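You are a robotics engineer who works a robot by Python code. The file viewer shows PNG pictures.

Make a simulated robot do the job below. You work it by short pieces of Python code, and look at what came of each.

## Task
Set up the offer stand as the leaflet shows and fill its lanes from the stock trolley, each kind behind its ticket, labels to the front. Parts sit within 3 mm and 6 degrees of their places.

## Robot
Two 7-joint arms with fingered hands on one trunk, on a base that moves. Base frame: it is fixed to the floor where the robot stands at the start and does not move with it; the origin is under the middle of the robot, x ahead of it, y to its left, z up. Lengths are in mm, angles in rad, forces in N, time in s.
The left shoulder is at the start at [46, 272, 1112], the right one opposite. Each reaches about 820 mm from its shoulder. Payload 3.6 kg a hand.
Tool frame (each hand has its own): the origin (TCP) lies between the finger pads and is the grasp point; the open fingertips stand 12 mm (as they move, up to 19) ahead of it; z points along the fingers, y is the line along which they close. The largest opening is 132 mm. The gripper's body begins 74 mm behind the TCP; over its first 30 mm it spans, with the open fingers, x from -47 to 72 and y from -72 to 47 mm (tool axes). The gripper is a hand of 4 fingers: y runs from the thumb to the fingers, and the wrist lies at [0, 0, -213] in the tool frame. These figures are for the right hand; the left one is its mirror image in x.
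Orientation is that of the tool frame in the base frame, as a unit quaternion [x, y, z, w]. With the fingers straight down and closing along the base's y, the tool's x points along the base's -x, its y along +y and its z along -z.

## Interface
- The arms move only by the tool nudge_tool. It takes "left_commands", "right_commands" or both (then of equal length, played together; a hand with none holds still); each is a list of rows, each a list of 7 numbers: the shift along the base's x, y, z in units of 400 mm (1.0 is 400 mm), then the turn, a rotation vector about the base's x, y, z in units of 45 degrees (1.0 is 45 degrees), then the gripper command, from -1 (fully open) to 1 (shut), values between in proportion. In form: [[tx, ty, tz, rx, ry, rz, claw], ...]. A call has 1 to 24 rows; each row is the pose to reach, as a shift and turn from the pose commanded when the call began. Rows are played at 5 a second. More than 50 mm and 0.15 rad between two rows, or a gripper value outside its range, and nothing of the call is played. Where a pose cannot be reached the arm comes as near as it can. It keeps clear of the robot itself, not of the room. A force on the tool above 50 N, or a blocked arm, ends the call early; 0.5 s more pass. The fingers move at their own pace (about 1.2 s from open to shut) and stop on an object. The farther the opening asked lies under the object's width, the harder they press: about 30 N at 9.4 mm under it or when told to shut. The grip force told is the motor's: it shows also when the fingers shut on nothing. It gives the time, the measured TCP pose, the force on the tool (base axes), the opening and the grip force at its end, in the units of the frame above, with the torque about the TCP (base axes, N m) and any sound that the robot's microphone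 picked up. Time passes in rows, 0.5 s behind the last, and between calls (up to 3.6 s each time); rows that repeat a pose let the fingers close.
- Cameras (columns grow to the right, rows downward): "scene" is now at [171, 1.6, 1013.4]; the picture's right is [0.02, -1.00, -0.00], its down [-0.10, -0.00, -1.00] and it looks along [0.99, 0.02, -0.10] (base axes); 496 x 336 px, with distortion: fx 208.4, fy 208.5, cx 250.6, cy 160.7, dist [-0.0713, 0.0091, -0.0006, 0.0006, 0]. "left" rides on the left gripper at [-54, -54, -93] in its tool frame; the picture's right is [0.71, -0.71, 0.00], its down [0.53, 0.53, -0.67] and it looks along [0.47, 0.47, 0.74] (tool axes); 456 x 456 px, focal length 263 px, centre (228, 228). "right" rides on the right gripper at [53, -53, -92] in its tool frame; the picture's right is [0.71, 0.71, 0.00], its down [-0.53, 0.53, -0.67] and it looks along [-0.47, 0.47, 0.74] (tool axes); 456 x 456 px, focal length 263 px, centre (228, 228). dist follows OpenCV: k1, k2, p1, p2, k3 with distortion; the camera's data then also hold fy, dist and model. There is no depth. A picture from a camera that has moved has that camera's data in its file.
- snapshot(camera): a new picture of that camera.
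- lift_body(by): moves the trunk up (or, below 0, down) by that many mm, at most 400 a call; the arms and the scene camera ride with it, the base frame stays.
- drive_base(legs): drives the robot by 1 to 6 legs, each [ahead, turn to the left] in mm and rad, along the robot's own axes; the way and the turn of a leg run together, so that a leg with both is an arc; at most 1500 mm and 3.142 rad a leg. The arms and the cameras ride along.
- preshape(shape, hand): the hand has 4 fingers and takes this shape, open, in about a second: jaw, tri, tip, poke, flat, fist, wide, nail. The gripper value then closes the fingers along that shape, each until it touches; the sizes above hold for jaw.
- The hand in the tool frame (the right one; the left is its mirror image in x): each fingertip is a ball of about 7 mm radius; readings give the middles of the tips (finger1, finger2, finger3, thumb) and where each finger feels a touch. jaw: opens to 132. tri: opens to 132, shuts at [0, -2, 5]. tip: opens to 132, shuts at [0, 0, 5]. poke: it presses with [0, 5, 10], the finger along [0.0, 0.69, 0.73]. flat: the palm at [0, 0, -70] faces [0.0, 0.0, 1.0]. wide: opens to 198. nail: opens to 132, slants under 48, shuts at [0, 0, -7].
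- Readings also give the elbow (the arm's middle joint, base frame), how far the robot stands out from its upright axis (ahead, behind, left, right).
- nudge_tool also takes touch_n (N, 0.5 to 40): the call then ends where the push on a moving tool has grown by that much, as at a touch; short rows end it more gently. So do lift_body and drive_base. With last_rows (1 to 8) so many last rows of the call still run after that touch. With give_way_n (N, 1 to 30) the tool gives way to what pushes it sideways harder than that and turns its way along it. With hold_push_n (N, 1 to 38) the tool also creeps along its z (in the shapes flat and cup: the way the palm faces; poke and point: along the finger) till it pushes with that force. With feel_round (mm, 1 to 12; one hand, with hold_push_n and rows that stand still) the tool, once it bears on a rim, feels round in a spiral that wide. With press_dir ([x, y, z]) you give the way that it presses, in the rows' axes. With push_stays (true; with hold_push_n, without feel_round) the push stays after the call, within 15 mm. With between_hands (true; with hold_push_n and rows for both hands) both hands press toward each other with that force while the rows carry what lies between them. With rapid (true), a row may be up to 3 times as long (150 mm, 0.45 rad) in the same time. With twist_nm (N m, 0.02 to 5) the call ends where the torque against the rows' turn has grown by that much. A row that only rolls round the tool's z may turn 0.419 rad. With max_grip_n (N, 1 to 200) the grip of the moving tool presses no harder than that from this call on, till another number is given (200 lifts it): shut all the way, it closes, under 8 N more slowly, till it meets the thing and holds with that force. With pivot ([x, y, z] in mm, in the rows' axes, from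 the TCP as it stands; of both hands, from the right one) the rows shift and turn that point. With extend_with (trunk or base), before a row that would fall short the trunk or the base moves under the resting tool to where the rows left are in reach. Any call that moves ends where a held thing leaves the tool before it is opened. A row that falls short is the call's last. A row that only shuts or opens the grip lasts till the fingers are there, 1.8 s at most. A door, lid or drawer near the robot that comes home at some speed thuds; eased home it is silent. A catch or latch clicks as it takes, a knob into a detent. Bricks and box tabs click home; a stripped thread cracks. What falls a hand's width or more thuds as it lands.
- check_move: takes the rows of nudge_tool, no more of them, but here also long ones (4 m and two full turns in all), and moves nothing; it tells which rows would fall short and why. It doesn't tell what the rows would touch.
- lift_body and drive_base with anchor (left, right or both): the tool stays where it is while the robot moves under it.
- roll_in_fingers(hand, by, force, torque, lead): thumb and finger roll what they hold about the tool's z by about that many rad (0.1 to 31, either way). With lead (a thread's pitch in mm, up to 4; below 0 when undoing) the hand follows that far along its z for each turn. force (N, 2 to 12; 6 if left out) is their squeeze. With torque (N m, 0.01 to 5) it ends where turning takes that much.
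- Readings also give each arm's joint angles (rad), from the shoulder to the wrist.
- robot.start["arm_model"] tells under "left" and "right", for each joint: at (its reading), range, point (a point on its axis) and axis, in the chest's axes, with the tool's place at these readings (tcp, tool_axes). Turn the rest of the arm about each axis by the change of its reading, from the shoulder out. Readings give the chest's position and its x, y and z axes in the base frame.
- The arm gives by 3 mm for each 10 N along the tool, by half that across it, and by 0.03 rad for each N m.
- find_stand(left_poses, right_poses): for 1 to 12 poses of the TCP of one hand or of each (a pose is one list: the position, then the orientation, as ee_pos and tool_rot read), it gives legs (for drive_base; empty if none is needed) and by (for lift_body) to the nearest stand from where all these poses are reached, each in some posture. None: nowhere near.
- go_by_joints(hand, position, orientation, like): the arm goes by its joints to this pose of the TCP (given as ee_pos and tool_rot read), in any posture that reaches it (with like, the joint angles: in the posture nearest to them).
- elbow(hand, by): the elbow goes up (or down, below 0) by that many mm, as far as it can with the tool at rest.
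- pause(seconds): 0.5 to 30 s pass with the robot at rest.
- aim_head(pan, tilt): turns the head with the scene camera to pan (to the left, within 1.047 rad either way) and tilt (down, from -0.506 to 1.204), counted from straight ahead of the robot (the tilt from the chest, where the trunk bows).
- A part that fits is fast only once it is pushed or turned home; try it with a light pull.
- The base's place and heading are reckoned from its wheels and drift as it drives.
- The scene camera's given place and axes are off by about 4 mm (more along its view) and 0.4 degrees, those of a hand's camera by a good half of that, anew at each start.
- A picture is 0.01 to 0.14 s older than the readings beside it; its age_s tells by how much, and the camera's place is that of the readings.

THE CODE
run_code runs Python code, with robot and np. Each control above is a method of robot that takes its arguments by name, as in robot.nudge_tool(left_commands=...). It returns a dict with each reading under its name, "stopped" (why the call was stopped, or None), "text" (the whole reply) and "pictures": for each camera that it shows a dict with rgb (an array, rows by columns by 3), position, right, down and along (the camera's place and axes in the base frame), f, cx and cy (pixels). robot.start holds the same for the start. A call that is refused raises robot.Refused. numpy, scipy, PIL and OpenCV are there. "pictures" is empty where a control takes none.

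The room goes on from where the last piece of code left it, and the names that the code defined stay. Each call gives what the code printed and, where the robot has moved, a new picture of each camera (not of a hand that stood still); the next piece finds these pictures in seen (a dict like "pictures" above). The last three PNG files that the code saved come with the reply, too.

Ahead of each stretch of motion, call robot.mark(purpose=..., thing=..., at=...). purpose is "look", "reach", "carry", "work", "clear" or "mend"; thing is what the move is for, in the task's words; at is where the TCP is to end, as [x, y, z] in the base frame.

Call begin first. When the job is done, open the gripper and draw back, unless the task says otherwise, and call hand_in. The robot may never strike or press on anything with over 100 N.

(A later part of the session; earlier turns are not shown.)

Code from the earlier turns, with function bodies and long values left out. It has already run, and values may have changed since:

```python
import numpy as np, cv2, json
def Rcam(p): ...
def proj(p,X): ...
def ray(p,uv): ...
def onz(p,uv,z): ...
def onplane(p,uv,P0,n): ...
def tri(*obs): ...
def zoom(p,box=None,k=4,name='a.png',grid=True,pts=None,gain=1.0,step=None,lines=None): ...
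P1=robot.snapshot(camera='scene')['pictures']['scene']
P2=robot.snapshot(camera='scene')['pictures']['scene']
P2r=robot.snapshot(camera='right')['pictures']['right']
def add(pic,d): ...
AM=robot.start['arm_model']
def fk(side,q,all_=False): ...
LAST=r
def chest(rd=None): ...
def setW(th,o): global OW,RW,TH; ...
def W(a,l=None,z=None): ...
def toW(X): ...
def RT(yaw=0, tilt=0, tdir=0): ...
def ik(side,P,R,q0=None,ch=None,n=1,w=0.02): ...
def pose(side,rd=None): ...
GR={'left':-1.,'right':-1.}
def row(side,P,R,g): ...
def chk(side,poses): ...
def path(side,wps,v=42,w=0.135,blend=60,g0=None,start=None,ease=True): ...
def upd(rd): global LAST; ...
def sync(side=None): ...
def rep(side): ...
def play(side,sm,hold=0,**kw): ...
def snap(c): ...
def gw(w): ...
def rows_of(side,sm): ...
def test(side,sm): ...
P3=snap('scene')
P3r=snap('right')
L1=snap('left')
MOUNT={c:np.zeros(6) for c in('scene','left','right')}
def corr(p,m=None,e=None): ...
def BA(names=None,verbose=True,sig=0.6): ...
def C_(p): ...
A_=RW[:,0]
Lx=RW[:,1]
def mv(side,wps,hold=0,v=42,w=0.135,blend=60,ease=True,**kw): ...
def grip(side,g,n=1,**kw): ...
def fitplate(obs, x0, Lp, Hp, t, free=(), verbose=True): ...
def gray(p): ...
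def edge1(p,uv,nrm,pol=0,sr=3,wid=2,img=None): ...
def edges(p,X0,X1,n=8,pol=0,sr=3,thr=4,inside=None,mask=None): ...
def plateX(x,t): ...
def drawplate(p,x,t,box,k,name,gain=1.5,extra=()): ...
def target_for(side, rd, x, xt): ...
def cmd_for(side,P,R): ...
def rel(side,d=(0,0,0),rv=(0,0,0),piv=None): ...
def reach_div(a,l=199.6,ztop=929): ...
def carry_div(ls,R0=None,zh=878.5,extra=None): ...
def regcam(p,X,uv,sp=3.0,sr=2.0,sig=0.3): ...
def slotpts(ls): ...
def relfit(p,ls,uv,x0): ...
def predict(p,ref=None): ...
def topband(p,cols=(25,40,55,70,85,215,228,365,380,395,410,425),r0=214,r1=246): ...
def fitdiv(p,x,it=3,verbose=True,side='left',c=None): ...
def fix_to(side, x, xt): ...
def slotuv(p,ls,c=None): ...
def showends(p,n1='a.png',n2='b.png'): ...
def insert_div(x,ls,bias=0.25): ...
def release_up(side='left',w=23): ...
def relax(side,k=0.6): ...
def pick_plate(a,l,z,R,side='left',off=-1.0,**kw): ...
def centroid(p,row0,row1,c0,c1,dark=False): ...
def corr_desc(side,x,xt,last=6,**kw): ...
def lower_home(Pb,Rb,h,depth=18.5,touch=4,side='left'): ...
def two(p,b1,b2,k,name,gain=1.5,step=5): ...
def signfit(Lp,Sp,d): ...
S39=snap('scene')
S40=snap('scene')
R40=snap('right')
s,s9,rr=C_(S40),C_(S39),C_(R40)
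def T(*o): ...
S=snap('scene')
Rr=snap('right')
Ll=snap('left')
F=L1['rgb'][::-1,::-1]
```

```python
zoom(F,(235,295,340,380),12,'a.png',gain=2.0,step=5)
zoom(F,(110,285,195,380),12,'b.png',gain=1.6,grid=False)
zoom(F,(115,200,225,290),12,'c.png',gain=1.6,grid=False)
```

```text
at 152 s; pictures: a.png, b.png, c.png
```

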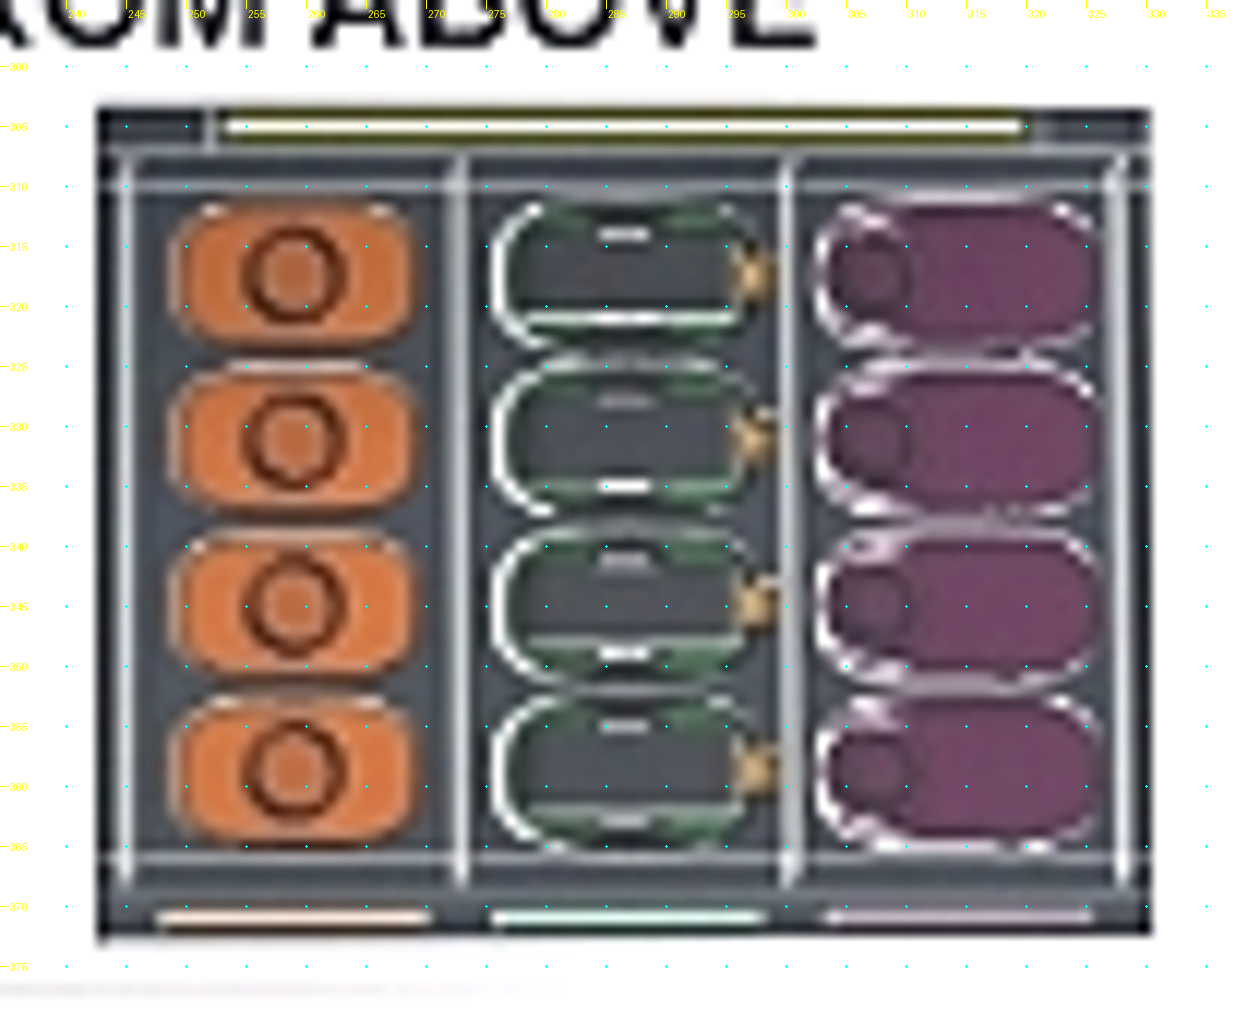

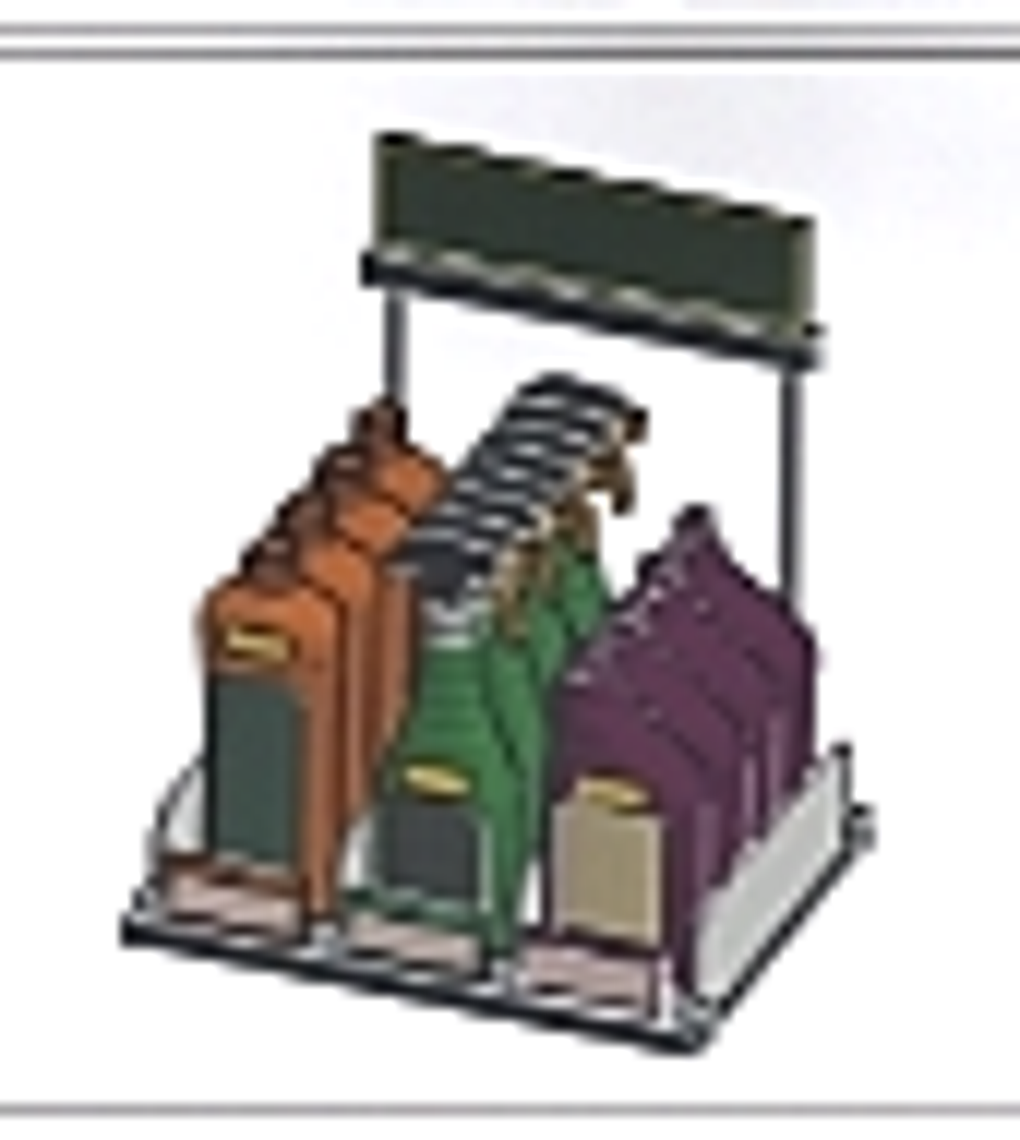

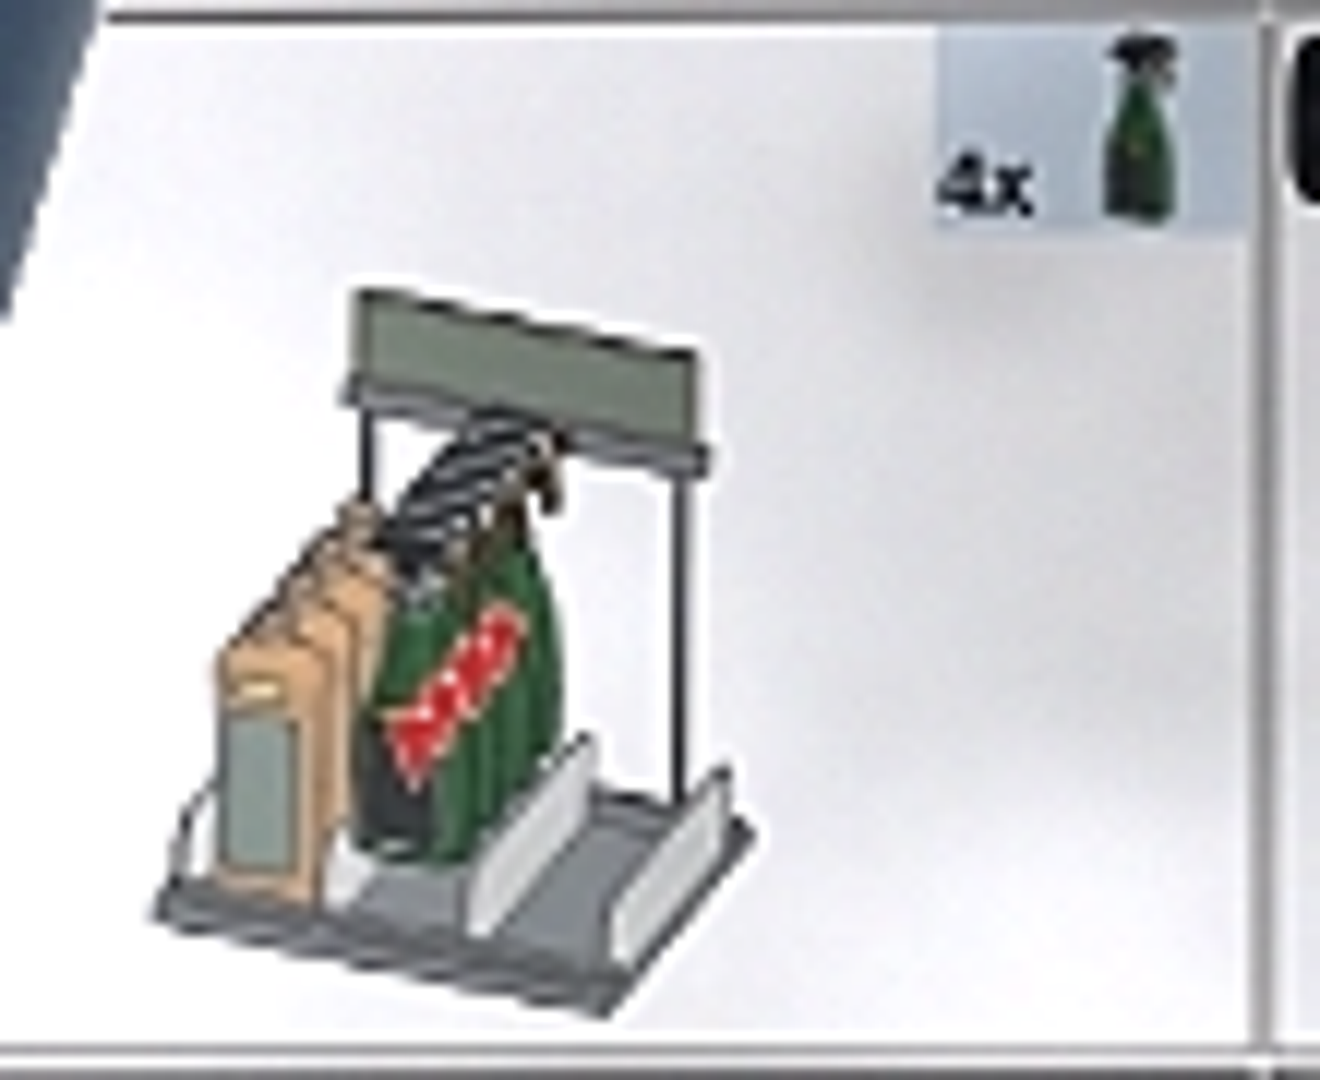

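```python
G=F.astype(float)
np.set_printoptions(linewidth=200,precision=1,suppress=True)
g=G.mean(2)
# column profile in the gap between divider 1 and orange bottles, and through orange caps
for name,(u0,u1) in dict(gapL=(246,249),cap=(257,262),nozzle=(296,299),purple=(312,320),green=(285,289)).items():
    pr=g[300:376,u0:u1].mean(1);print(name);print(np.c_[np.arange(300,376),pr].T.round(0).astype(int))
# orange redness
red=G[...,0]-G[...,2]
for vv in [(311,325),(325,338),(338,352),(352,366)]:
    m=np.clip(red[vv[0]:vv[1]+1,247:271],10,50)-10;V,U=np.mgrid[vv[0]:vv[1]+1,247:271]
    print('orange',(m*U).sum()/m.sum(),(m*V).sum()/m.sum())
    m=np.clip(red[vv[0]:vv[1]+1,294:300],5,80)-5;V,U=np.mgrid[vv[0]:vv[1]+1,294:300]
    print('nozzle',(m*U).sum()/m.sum(),(m*V).sum()/m.sum())
for v0,v1 in [(316,320),(329,333),(343,347),(357,361)]:
    print(g[v0:v1,240:332].mean(0).round(0).astype(int))
```

```text
gapL
[[300 301 302 303 304 305 306 307 308 309 310 311 312 313 314 315 316 317 318 319 320 321 322 323 324 325 326 327 328 329 330 331 332 333 334 335 336 337 338 339 340 341 342 343 344 345 346 347 348
  349 350 351 352 353 354 355 356 357 358 359 360 361 362 363 364 365 366 367 368 369 370 371 372 373 374 375]
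 [153 153 168 105  18  36  32  66  38  34  70  35  39  39  38  39  39  39  39  39  39  39  40  40  40  40  42  40  40  40  40  39  41  40  42  42  42  43  43  44  43  42  42  43  41  41  42  42  43
   43  44  44  43  44  43  42  43  43  42  43  42  42  44  43  44  39  74  42  41  55  45  59  33 102 199 183]]
cap
[[300 301 302 303 304 305 306 307 308 309 310 311 312 313 314 315 316 317 318 319 320 321 322 323 324 325 326 327 328 329 330 331 332 333 334 335 336 337 338 339 340 341 342 343 344 345 346 347 348
  349 350 351 352 353 354 355 356 357 358 359 360 361 362 363 364 365 366 367 368 369 370 371 372 373 374 375]
 [155 157 172 102  23 138  28  67  32  33  69  44  51  60  28  49  59  58  59  62  45  26  68  45  24  88  50  58  27  58  63  62  63  64  40  39  75  38  31  83  62  47  37  63  65  63  64  65  34
   49  73  32  49  61  67  42  44  64  65  64  67  62  26  59  70  22  79  39  41  54  45 116  21 106 197 181]]
nozzle
[[300 301 302 303 304 305 306 307 308 309 310 311 312 313 314 315 316 317 318 319 320 321 322 323 324 325 326 327 328 329 330 331 332 333 334 335 336 337 338 339 340 341 342 343 344 345 346 347 348
  349 350 351 352 353 354 355 356 357 358 359 360 361 362 363 364 365 366 367 368 369 370 371 372 373 374 375]
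 [161 160 174 110  21 145  28  68  33  33  71  32  39  45  36  39  57  67  67  53  35  41  34  40  41  39  47  44  38  57  60  73  62  52  43  40  38  44  44  43  56  42  41  61  72  73  68  38  51
   37  41  45  44  42  55  41  45  63  71  74  66  39  52  38  41  41  79  41  42  58  50 108  22 126 198 186]]
purple
[[300 301 302 303 304 305 306 307 308 309 310 311 312 313 314 315 316 317 318 319 320 321 322 323 324 325 326 327 328 329 330 331 332 333 334 335 336 337 338 339 340 341 342 343 344 345 346 347 348
  349 350 351 352 353 354 355 356 357 358 359 360 361 362 363 364 365 366 367 368 369 370 371 372 373 374 375]
 [167 168 183 121  21 158  32  72  36  36  65  99  30  40  44  44  44  44  45  45  45  45  41  50  52  85  32  44  46  46  46  47  47  46  47  47  41  51  69  69  36  47  48  47  47  47  47  47  47
   46  38  64  75  35  42  47  47  47  47  48  47  48  48  46  32  92  67  41  43  59  59  95  22 134 197 188]]
green
[[300 301 302 303 304 305 306 307 308 309 310 311 312 313 314 315 316 317 318 319 320 321 322 323 324 325 326 327 328 329 330 331 332 333 334 335 336 337 338 339 340 341 342 343 344 345 346 347 348
  349 350 351 352 353 354 355 356 357 358 359 360 361 362 363 364 365 366 367 368 369 370 371 372 373 374 375]
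 [160 160 176 110  22 146  28  68  34  34  68  69  25  23  96  31  38  38  39  37  27 128  29  26  48  62  26  39  66  37  41  41  42  41  33 139  26  28  55  58  23  78  59  39  43  43  43  35  67
  117  26  29  72  30  27  85  40  42  42  42  42  37  67  86  27  25  87  38  42  57  47 121  19 119 197 185]]
orange 259.27407510045725 317.5085215463489
nozzle 297.405737704918 317.4303278688525
orange 259.224876551448 331.2938742826638
nozzle 297.375 331.125
orange 259.2259504975759 345.0014034192396
nozzle 297.5191489361702 344.83404255319147
orange 259.2208290685773 358.72338792221086
nozzle 297.56972111553785 358.6374501992032
[164 173 154  15  41 103  46  34  36  69  49  62  59  60  63  39  32  62  58  57  58  64  33  38  67  61  61  61  67  41  37  34  65  88  30  28 141  37  28  33  37  38  38  38  39  37  38  38  38
  38  39  39  39  38  36  43  60  67  55  41 103  42  45  85  28  35  39  41  43  41  34  44  42  45  44  44  44  45  46  46  45  46  46  46  46  43  35  79 103  25  45 175]
[170 179 159  15  45 107  47  36  38  74  52  65  65  64  68  45  38  62  62  61  62  60  33  43  70  64  64  65  71  43  38  36  65  98  33  30 150  43  29  35  39  41  41  41  40  40  40  40  41
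  40  41  41  41  41  39  44  64  63  62  48 100  56  40 101  32  38  41  43  42  42  37  44  45  46  46  47  46  46  47  47  46  46  47  47  47  44  38  68 109  35  31 170]
[172 183 161  15  48 111  47  38  40  75  54  69  66  67  71  46  39  65  63  62  64  66  36  43  74  68  67  68  74  47  40  37  63 105  34  30 158  45  30  36  40  43  42  42  42  42  42  42  42
  42  43  42  42  42  42  44  65  70  71  52  94  71  38 112  30  39  42  46  45  44  38  44  45  47  47  47  48  47  47  47  47  48  47  47  48  45  39  56 112  44  19 162]
[176 185 160  16  51 111  46  39  42  75  55  69  66  66  70  45  38  67  64  63  64  68  38  41  74  67  66  67  74  47  40  39  59 108  33  30 163  44  30  36  41  43  42  43  42  42  42  42  43
  42  43  43  43  43  41  42  68  71  66  48  86  84  36 107  30  39  42  45  47  45  39  43  45  48  47  48  48  47  48  48  48  47  48  48  48  45  40  44 117  54  20 152]
at 152 s; pictures: none, as the robot has not moved
```

```python
np.set_printoptions(precision=2)
ROWS=[189.5,136.5,83.5,30.5];LANES=[-55.7,-163.9,-272.1]
def toolcam(p,side):
    P,R=pose(side,p['rd']);q=dict(p)
    q['position']=R.T@(p['position']-P)
    for k in('right','down','along'): q[k]=R.T@p[k]
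    return q
tr=toolcam(Rr,'right');tl=toolcam(Ll,'left');print(tr['position'],tr['along'],tl['position'])
for off in (7,9):
    print('off',off)
    # right hand: image-left finger is thumb(-y) or +x?
    for nm,uv in dict(PIPl=(92,171),DIPl=(91,108),PIPr=(376,171),DIPr=(371,110)).items():
        print('R',nm,onplane(tr,uv,np.array([off,0,0.]),np.array([1,0,0.])) if nm[-1]=='l' else onplane(tr,uv,np.array([0,-off,0.]),np.array([0,1,0.])))
    for nm,uv in dict(PIPl=(124,185),DIPl=(169,164),PIPr=(330,184),DIPr=(273,178)).items():
        print('L',nm,onplane(tl,uv,np.array([-off,0,0.]),np.array([1,0,0.])) if nm[-1]=='r' else onplane(tl,uv,np.array([0,-off,0.]),np.array([0,1,0.])))
print(AM['right']['range']);print(MOUNT)
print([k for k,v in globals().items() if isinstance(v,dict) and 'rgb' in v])
```

```text
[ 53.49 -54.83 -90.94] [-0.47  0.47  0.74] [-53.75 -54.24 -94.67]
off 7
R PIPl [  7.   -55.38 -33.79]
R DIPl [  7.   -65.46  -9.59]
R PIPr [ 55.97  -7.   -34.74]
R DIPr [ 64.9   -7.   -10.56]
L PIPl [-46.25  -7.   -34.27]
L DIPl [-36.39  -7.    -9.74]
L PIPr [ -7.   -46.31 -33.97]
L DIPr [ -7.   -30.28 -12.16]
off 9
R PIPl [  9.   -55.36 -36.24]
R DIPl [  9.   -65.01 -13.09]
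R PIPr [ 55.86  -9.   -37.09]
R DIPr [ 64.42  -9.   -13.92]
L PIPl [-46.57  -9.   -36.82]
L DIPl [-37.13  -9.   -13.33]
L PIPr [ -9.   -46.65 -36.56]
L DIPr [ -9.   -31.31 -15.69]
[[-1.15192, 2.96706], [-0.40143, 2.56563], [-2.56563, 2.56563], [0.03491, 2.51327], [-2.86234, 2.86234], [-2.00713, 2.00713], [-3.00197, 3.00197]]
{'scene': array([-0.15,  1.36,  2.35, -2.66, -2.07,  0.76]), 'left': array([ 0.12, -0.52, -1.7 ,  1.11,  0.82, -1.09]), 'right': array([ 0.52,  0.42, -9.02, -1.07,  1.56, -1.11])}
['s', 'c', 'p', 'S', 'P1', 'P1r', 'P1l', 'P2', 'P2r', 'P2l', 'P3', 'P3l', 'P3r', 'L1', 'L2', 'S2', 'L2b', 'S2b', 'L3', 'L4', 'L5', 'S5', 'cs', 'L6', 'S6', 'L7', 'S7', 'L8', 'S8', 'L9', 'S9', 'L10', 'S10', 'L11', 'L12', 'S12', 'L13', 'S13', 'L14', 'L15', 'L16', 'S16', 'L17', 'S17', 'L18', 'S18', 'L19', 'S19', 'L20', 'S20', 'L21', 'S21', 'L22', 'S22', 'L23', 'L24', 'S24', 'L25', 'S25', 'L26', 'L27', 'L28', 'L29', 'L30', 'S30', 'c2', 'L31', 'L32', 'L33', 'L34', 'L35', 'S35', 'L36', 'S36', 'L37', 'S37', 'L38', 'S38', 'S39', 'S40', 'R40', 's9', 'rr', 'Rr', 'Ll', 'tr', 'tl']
at 152 s; pictures: none, as the robot has not moved
```

```python
for n in ['P1','P2','P3','P1r','P2r','P3r','S40','R40']:
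    p=globals()[n];print(n,toW(p['position']),p['along']@RW,p.get('cam'))
zoom(P1,None,3,'a.png',gain=1.3);zoom(P3r,None,3,'b.png',gain=1.5);zoom(P2,None,3,'c.png',gain=1.3)
```

```text
P1 [-485.44  430.14 1225.1 ] [ 0.52 -0.68 -0.52] None
P2 [-188.87 -221.53 1220.6 ] [ 0.82  0.01 -0.57] scene
P3 [-189.13 -221.66 1109.9 ] [ 0.83  0.01 -0.56] scene
P1r [-414.14   61.29 1547.8 ] [ 0.59  0.3  -0.74] None
P2r [ -14.8  -595.89 1547.3 ] [ 0.46  0.48 -0.74] right
P3r [ -15.85 -594.28 1438.6 ] [ 0.46  0.48 -0.74] right
S40 [-182.42 -280.56 1191.3 ] [ 0.44 -0.49 -0.75] scene
R40 [  29.   -594.71 1531.9 ] [ 0.46  0.48 -0.74] right
at 152 s; pictures: a.png, b.png, c.png
```

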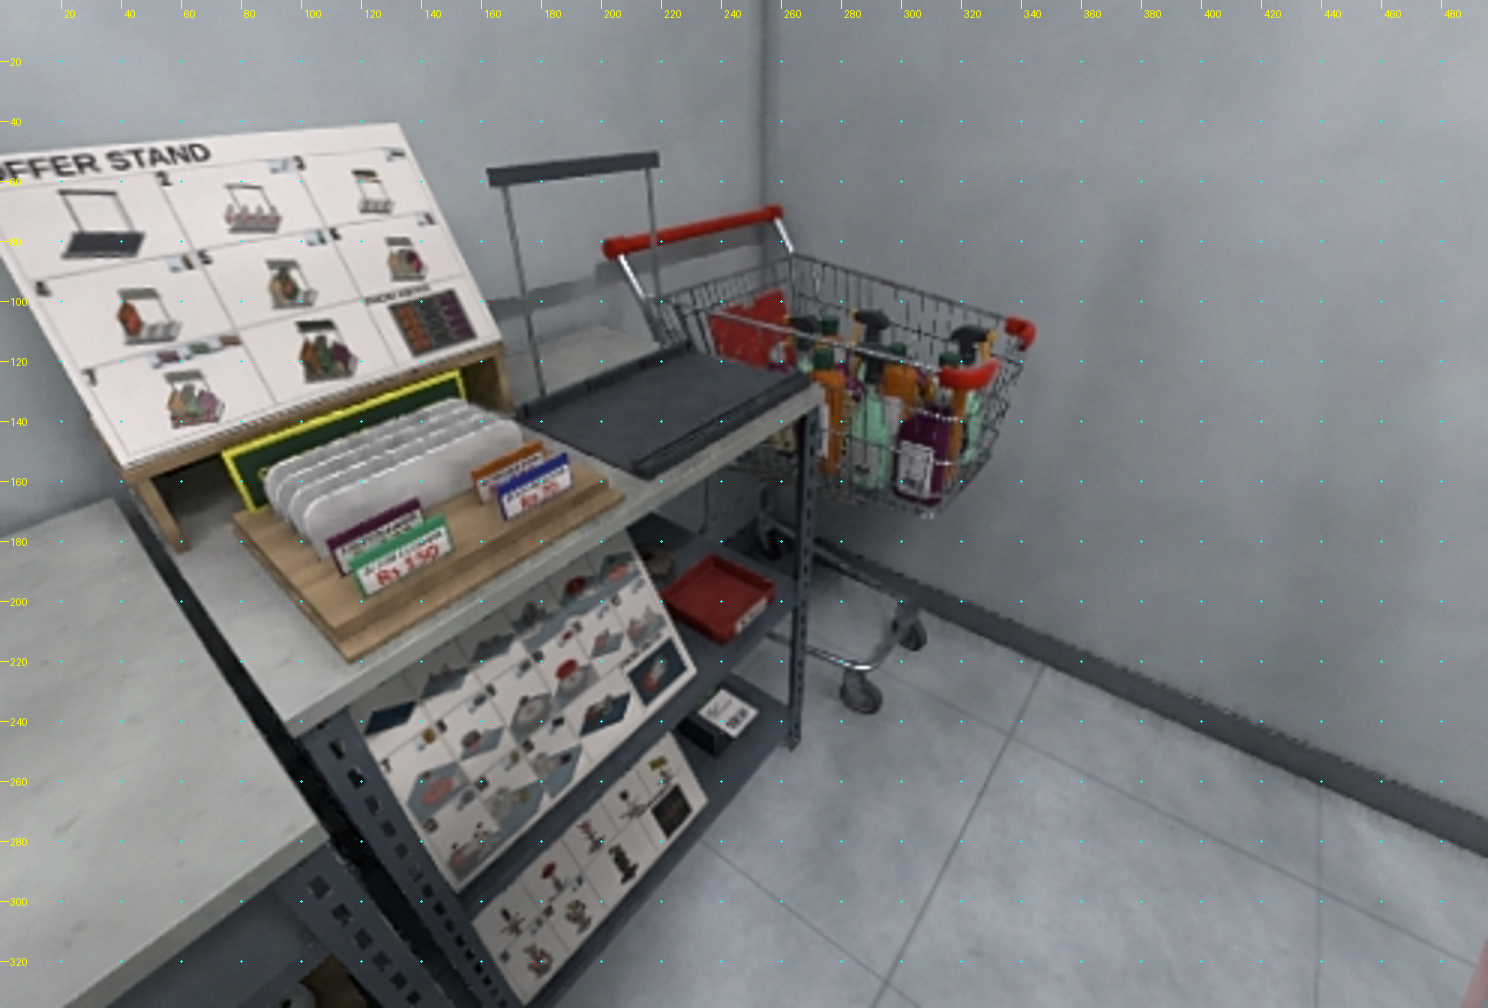

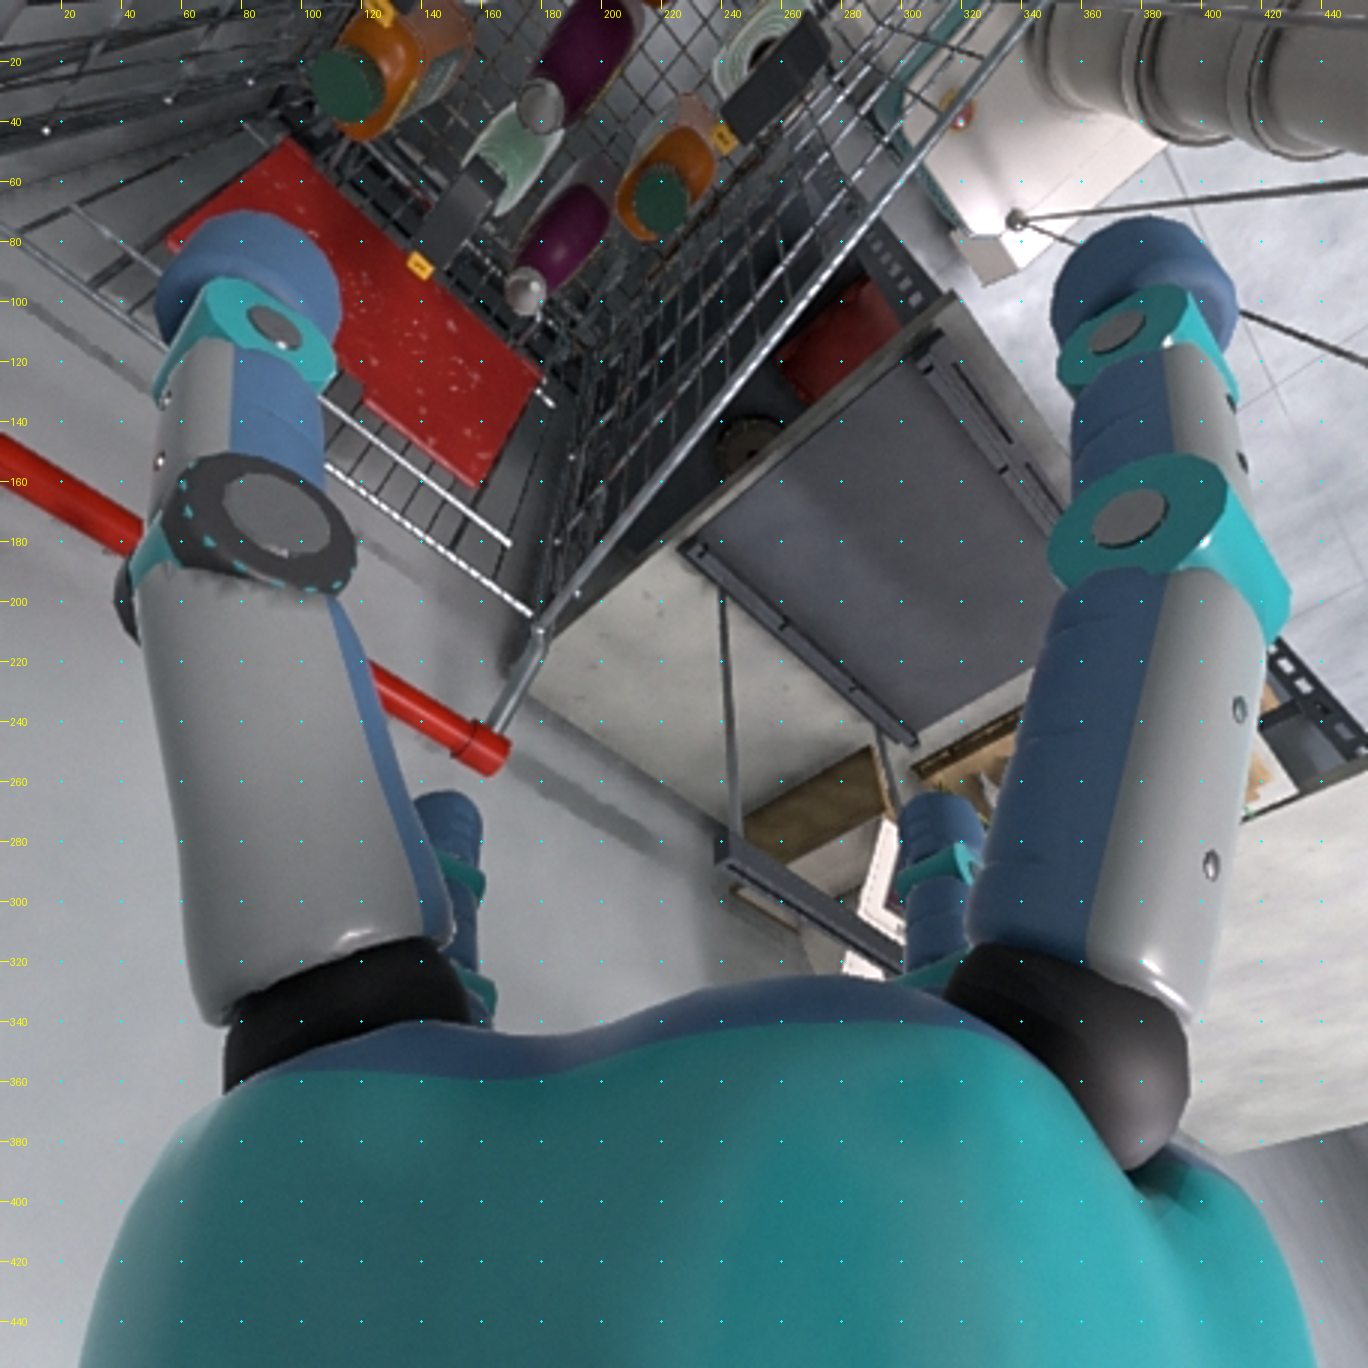

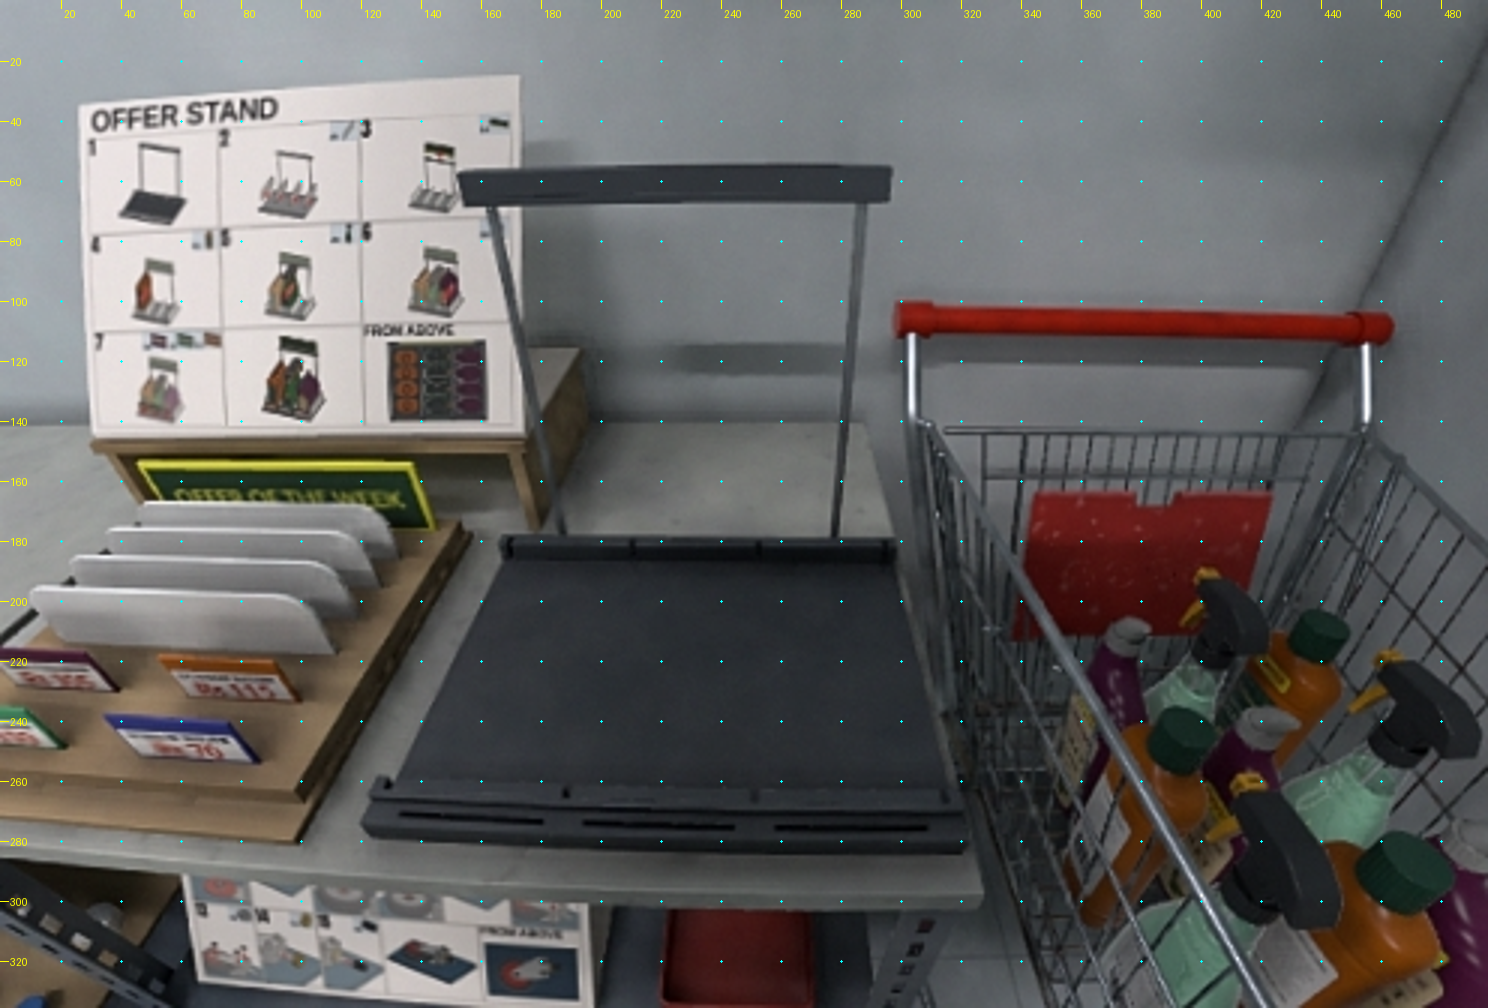

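```python
P1c=dict(P1);P1c['cam']='scene';P1c=C_(P1c);Sc=C_(S);P2c=C_(P2)
for nm,obs in dict(nearB=[(P1c,(314,124)),(Sc,(321,229))],farB=[(P1c,(335,107)),(Sc,(386,133))],RL=[(P1c,(215,99)),(Sc,(112,100)),(P2c,(305,140))],RRr=[(P1c,(264,85)),(Sc,(246,47)),(P2c,(455,144))],frontB=[(P1c,(331,121)),(Sc,(371,207))],O4=[(P1c,(317,118)),(Sc,(336,166))],O3=[(P1c,(299,115)),(Sc,(298,146))],O2=[(P1c,(274,117)),(Sc,(241.5,147)),(P2c,(394,240))]).items():
    X,r=tri(*[(p,np.array(u,float)) for p,u in obs]);print(nm,toW(X),r)
sync('right');GR['right']=-1
def ikW(side,p,R,q0=None,n=3):
    e,q=ik(side,W(p),R,q0,n=n);c,C=chest();el=toW(c+C@fk(side,q,True)[2][3]);return e,q,el
for nm,p,R in [('pickO4',(-127,-621,818),RT(45,15,-90)),('pickO1',(171,-708,812),RT(45,15,-90)),('place1',(189.5,-55.7,1045),RT(135,15,0)),('place1 20',(189.5,-55.7,1045),RT(135,20,0)),('place1 up',(189.5,-55.7,1085),RT(135,20,0)),('place2',(136.5,-55.7,1045),RT(135,0,0)),('place2t',(136.5,-55.7,1045),RT(135,10,0)),('place3',(83.5,-55.7,1045),RT(135,0,0)),('place1y45',(189.5,-55.7,1045),RT(45,15,0)),('place3y45',(83.5,-55.7,1045),RT(45,0,0))]:
    print(nm,*ikW('right',p,R))
```

```text
nearB [-174.27 -454.63  869.12] [[0.1, -0.0], [-0.4, -0.1]]
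farB [-172.46 -756.57  875.57] [[0.1, -0.1], [-0.4, 0.1]]
RL [ 380.1  -376.39  907.77] [[0.2, 0.2], [0.4, -0.2], [-0.5, -0.5]]
RRr [ 382.08 -873.16  899.35] [[0.6, 0.5], [0.2, -1.5], [-2.1, -0.2]]
frontB [-220.95 -550.72  865.95] [[0.1, -0.0], [-0.2, -0.0]]
O4 [-125.67 -621.06  838.78] [[-0.1, 0.0], [0.2, 0.0]]
O3 [ -23.8  -620.73  833.06] [[0.3, 0.0], [-0.7, -0.2]]
O2 [  84.11 -534.42  820.86] [[0.5, 0.2], [-0.9, -0.3], [-0.0, -0.5]]
pickO4 2.0223609604312265 [-0.35  0.79 -0.46  2.11 -2.85  1.55  2.99] [-360.93 -718.1  1101.  ]
pickO1 0.0007171242494338518 [ 0.82  0.86 -1.36  0.96 -1.95  1.04  2.8 ] [ -59.16 -689.85 1189.26]
place1 1.5406400399214468 [ 1.68 -0.39 -1.57  0.28 -1.54  1.24  1.82] [ -49.32 -277.32 1297.59]
place1 20 3.869572391701466e-05 [ 1.74 -0.3  -1.77  0.54 -1.45  1.14  2.02] [ -30.13 -294.48 1317.37]
place1 up 8.137325906639462e-05 [ 1.81 -0.23 -1.7   0.63 -1.46  1.19  2.05] [ -21.75 -302.9  1344.45]
place2 1.6499280168171655 [ 1.69 -0.39 -1.57  0.26 -1.3   1.39  1.75] [ -49.76 -276.2  1301.21]
place2t 1.0506048498805233e-05 [ 1.74 -0.22 -1.66  0.73 -1.42  1.23  2.08] [ -15.98 -310.96 1327.48]
place3 0.00034770874740425563 [ 1.79 -0.19 -1.71  0.85 -1.18  1.23  2.1 ] [ -12.53 -315.01 1343.58]
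place1y45 1.4927730333477462 [ 1.68 -0.39 -1.57  0.28 -1.54  1.24 -2.89] [ -49.32 -277.32 1297.58]
place3y45 0.00044638208728926983 [ 1.69 -0.18 -1.55  0.85 -1.4   1.33 -2.58] [  -7.86 -322.71 1322.78]
at 152 s; pictures: none, as the robot has not moved
```

```python
def gw(w): return 1-2*w/132
for yaw,tl_ in [(45,17),(50,17),(55,17)]:
    Rk=RT(yaw,tl_,-90);Rpl=RT(yaw+90,tl_,0)
    print('--- yaw',yaw)
    sm=path('right',[(W(-110,-610,1050),Rk,gw(62)),(W(-127,-621,820),Rk,None)])
    print(test('right',sm))
    sm=path('right',[(W(-110,-610,1050),Rk,gw(62)),(W(-127,-621,820),Rk,None),(W(-127,-621,1130),Rk,None),(W(100,-56,1140),Rpl,None),(W(189.5,-55.7,1075),Rpl,None),(W(189.5,-55.7,1045),Rpl,None)])
    print(test('right',sm))
```

```text
--- yaw 45
17 rows: right hand would fall short: row 7, 8, 9, 10, 11, 12, 13, 14, 15, 16, 17 (row 7: joint 3, 7 at its end (1 is at the shoulder); short by 21.0 mm and 0.035 rad; another posture of the arm reaches the last pose; with extend_with the robot looks for a place from which the rows are in reach)
right hand would fall short: row 7, 8, 9, 10, 11, 12, 13, 14, 15, 16, 17 (row 7: joint 3, 7 at its end (1 is at the shoulder); short by 21.0 mm and 0.035 rad; another posture of the arm reaches the last pose; with extend_with the robot looks for a place from which the rows are in reach)
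right fingertips at the last pose, as now bent (base frame): [[758.0, -909.0, 802.0], [854.0, -877.0, 802.0], [885.0, -970.0, 832.0], [788.0, -1002.0, 832.0]]
40 rows: right hand would fall short: row 4, 5, 6, 7, 8, 9, 10, 11, 12, 13, 14, 15, 16, 17, 19, 20 (row 4: joint 3, 7 at its end (1 is at the shoulder); short by 63.0 mm and 0.122 rad; no clear posture reaches the last pose from here; it does with the base 200.0 mm ahead and 0.0 to the left and the trunk moved by -300.0; it does with the tool turned by [0.227, -0.122, 0.052] rad about the base axes; with extend_with the robot looks for a place from which the rows are in reach)
right hand would fall short: row 4, 5, 6, 7, 8, 9, 10, 11, 12, 13, 14, 15, 16, 17, 19, 20 (row 4: joint 3, 7 at its end (1 is at the shoulder); short by 63.0 mm and 0.122 rad; no clear posture reaches the last pose from here; it does with the base 200.0 mm ahead and 0.0 to the left and the trunk moved by -300.0; it does with the tool turned by [0.227, -0.122, 0.052] rad about the base axes; with extend_with the robot looks for a place from which the rows are in reach)
right fingertips at the last pose, as now bent (base frame): [[915.0, -365.0, 1027.0], [882.0, -268.0, 1027.0], [975.0, -238.0, 1057.0], [1008.0, -335.0, 1057.0]]
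--- yaw 50
17 rows: right hand would fall short: row 7, 8, 9, 10, 11, 12, 13, 14, 15, 16, 17 (row 7: joint 3, 4, 7 at its end (1 is at the shoulder); short by 7.0 mm and 0.017 rad; another posture of the arm reaches the last pose; with extend_with the robot looks for a place from which the rows are in reach)
right hand would fall short: row 7, 8, 9, 10, 11, 12, 13, 14, 15, 16, 17 (row 7: joint 3, 4, 7 at its end (1 is at the shoulder); short by 7.0 mm and 0.017 rad; another posture of the arm reaches the last pose; with extend_with the robot looks for a place from which the rows are in reach)
right fingertips at the last pose, as now bent (base frame): [[755.0, -915.0, 804.0], [849.0, -875.0, 801.0], [887.0, -964.0, 831.0], [793.0, -1005.0, 834.0]]
40 rows: right hand would fall short: row 4, 5, 6, 7, 8, 9, 10, 11, 12, 13, 14, 15, 16, 17, 19, 20 (row 4: joint 3, 4, 7 at its end (1 is at the shoulder); short by 48.0 mm and 0.087 rad; no clear posture reaches the last pose from here; it does with the base 200.0 mm ahead and 0.0 to the left and the trunk moved by -300.0; it does with the tool turned by [0.454, 0.192, 0.157] rad about the base axes; with extend_with the robot looks for a place from which the rows are in reach)
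right hand would fall short: row 4, 5, 6, 7, 8, 9, 10, 11, 12, 13, 14, 15, 16, 17, 19, 20 (row 4: joint 3, 4, 7 at its end (1 is at the shoulder); short by 48.0 mm and 0.087 rad; no clear posture reaches the last pose from here; it does with the base 200.0 mm ahead and 0.0 to the left and the trunk moved by -300.0; it does with the tool turned by [0.454, 0.192, 0.157] rad about the base axes; with extend_with the robot looks for a place from which the rows are in reach)
right fingertips at the last pose, as now bent (base frame): [[920.0, -368.0, 1029.0], [880.0, -274.0, 1026.0], [969.0, -235.0, 1056.0], [1010.0, -329.0, 1059.0]]
--- yaw 55
17 rows: right hand would fall short: row 8, 9, 10, 11, 12, 13, 14, 15, 16, 17 (row 8: joint 3, 4, 7 at its end (1 is at the shoulder); short by 33.0 mm and 0.052 rad; another posture of the arm reaches the last pose; with extend_with the robot looks for a place from which the rows are in reach)
right hand would fall short: row 8, 9, 10, 11, 12, 13, 14, 15, 16, 17 (row 8: joint 3, 4, 7 at its end (1 is at the shoulder); short by 33.0 mm and 0.052 rad; another posture of the arm reaches the last pose; with extend_with the robot looks for a place from which the rows are in reach)
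right fingertips at the last pose, as now bent (base frame): [[753.0, -920.0, 805.0], [843.0, -873.0, 800.0], [890.0, -958.0, 829.0], [799.0, -1007.0, 835.0]]
40 rows: right hand would fall short: row 4, 5, 6, 7, 8, 9, 10, 11, 12, 13, 14, 15, 16, 17, 19, 20 (row 4: joint 3, 4, 7 at its end (1 is at the shoulder); short by 33.0 mm and 0.052 rad; no clear posture reaches the last pose from here; it does with the base 200.0 mm ahead and 0.0 to the left and the trunk moved by -300.0; it does with the tool turned by [0.244, -0.07, 0.07] rad about the base axes; with extend_with the robot looks for a place from which the rows are in reach)
right hand would fall short: row 4, 5, 6, 7, 8, 9, 10, 11, 12, 13, 14, 15, 16, 17, 19, 20 (row 4: joint 3, 4, 7 at its end (1 is at the shoulder); short by 33.0 mm and 0.052 rad; no clear posture reaches the last pose from here; it does with the base 200.0 mm ahead and 0.0 to the left and the trunk moved by -300.0; it does with the tool turned by [0.244, -0.07, 0.07] rad about the base axes; with extend_with the robot looks for a place from which the rows are in reach)
right fingertips at the last pose, as now bent (base frame): [[926.0, -370.0, 1030.0], [878.0, -280.0, 1025.0], [964.0, -233.0, 1054.0], [1012.0, -323.0, 1060.0]]
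at 152 s; pictures: scene
```

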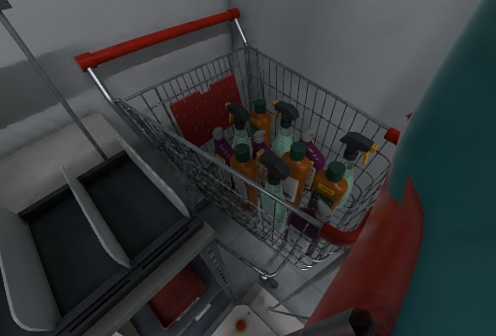

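```python
Rrc=C_(Rr);P3c=C_(P3)
def pa(p,uv,a): return toW(onplane(p,np.array(uv,float),W(a,0,0),A_))
def pl(p,uv,l): return toW(onplane(p,np.array(uv,float),W(0,l,0),Lx))
def pz(p,uv,z): return toW(onz(p,np.array(uv,float),z))
print('O2 bottom',pa(Sc,(249,210),36),pa(P2c,(366,308),36))
print('O3 bottom',pa(Sc,(295,206),-63))
print('G3 bottom',pa(Sc,(276,231),-70),'P4 bottom',pa(Sc,(308,255),-170))
for nm,obs in dict(estop=[(Sc,(240,325)),(Rrc,(313,34))],rod=[(Sc,(270,309)),(Rrc,(332,68))],corner=[(Sc,(241,304)),(Rrc,(288,27))]).items():
    X,r=tri(*[(p,np.array(u,float)) for p,u in obs]);print(nm,toW(X),r)
zoom(S,(170,230,330,336),8,'a.png',gain=1.8);zoom(Rr,(260,0,400,110),8,'b.png',gain=1.5)
zoom(P2,(340,180,496,336),8,'c.png',gain=1.8)
```

```text
O2 bottom [  36.   -510.48  586.25] [  36.   -537.    568.71]
O3 bottom [ -63.   -626.17  577.2 ]
G3 bottom [ -70.   -515.16  581.96] P4 bottom [ -170.   -2569.91 -4623.72]
estop [-134.79 -271.56  251.73] [[-0.2, -0.0], [0.1, -0.3]]
rod [-126.15 -315.22  753.51] [[-28.9, -17.7], [18.1, -22.7]]
corner [ -82.48 -331.38  122.03] [[1.0, 0.1], [-0.3, 1.2]]
at 152 s; pictures: a.png, b.png, c.png
```

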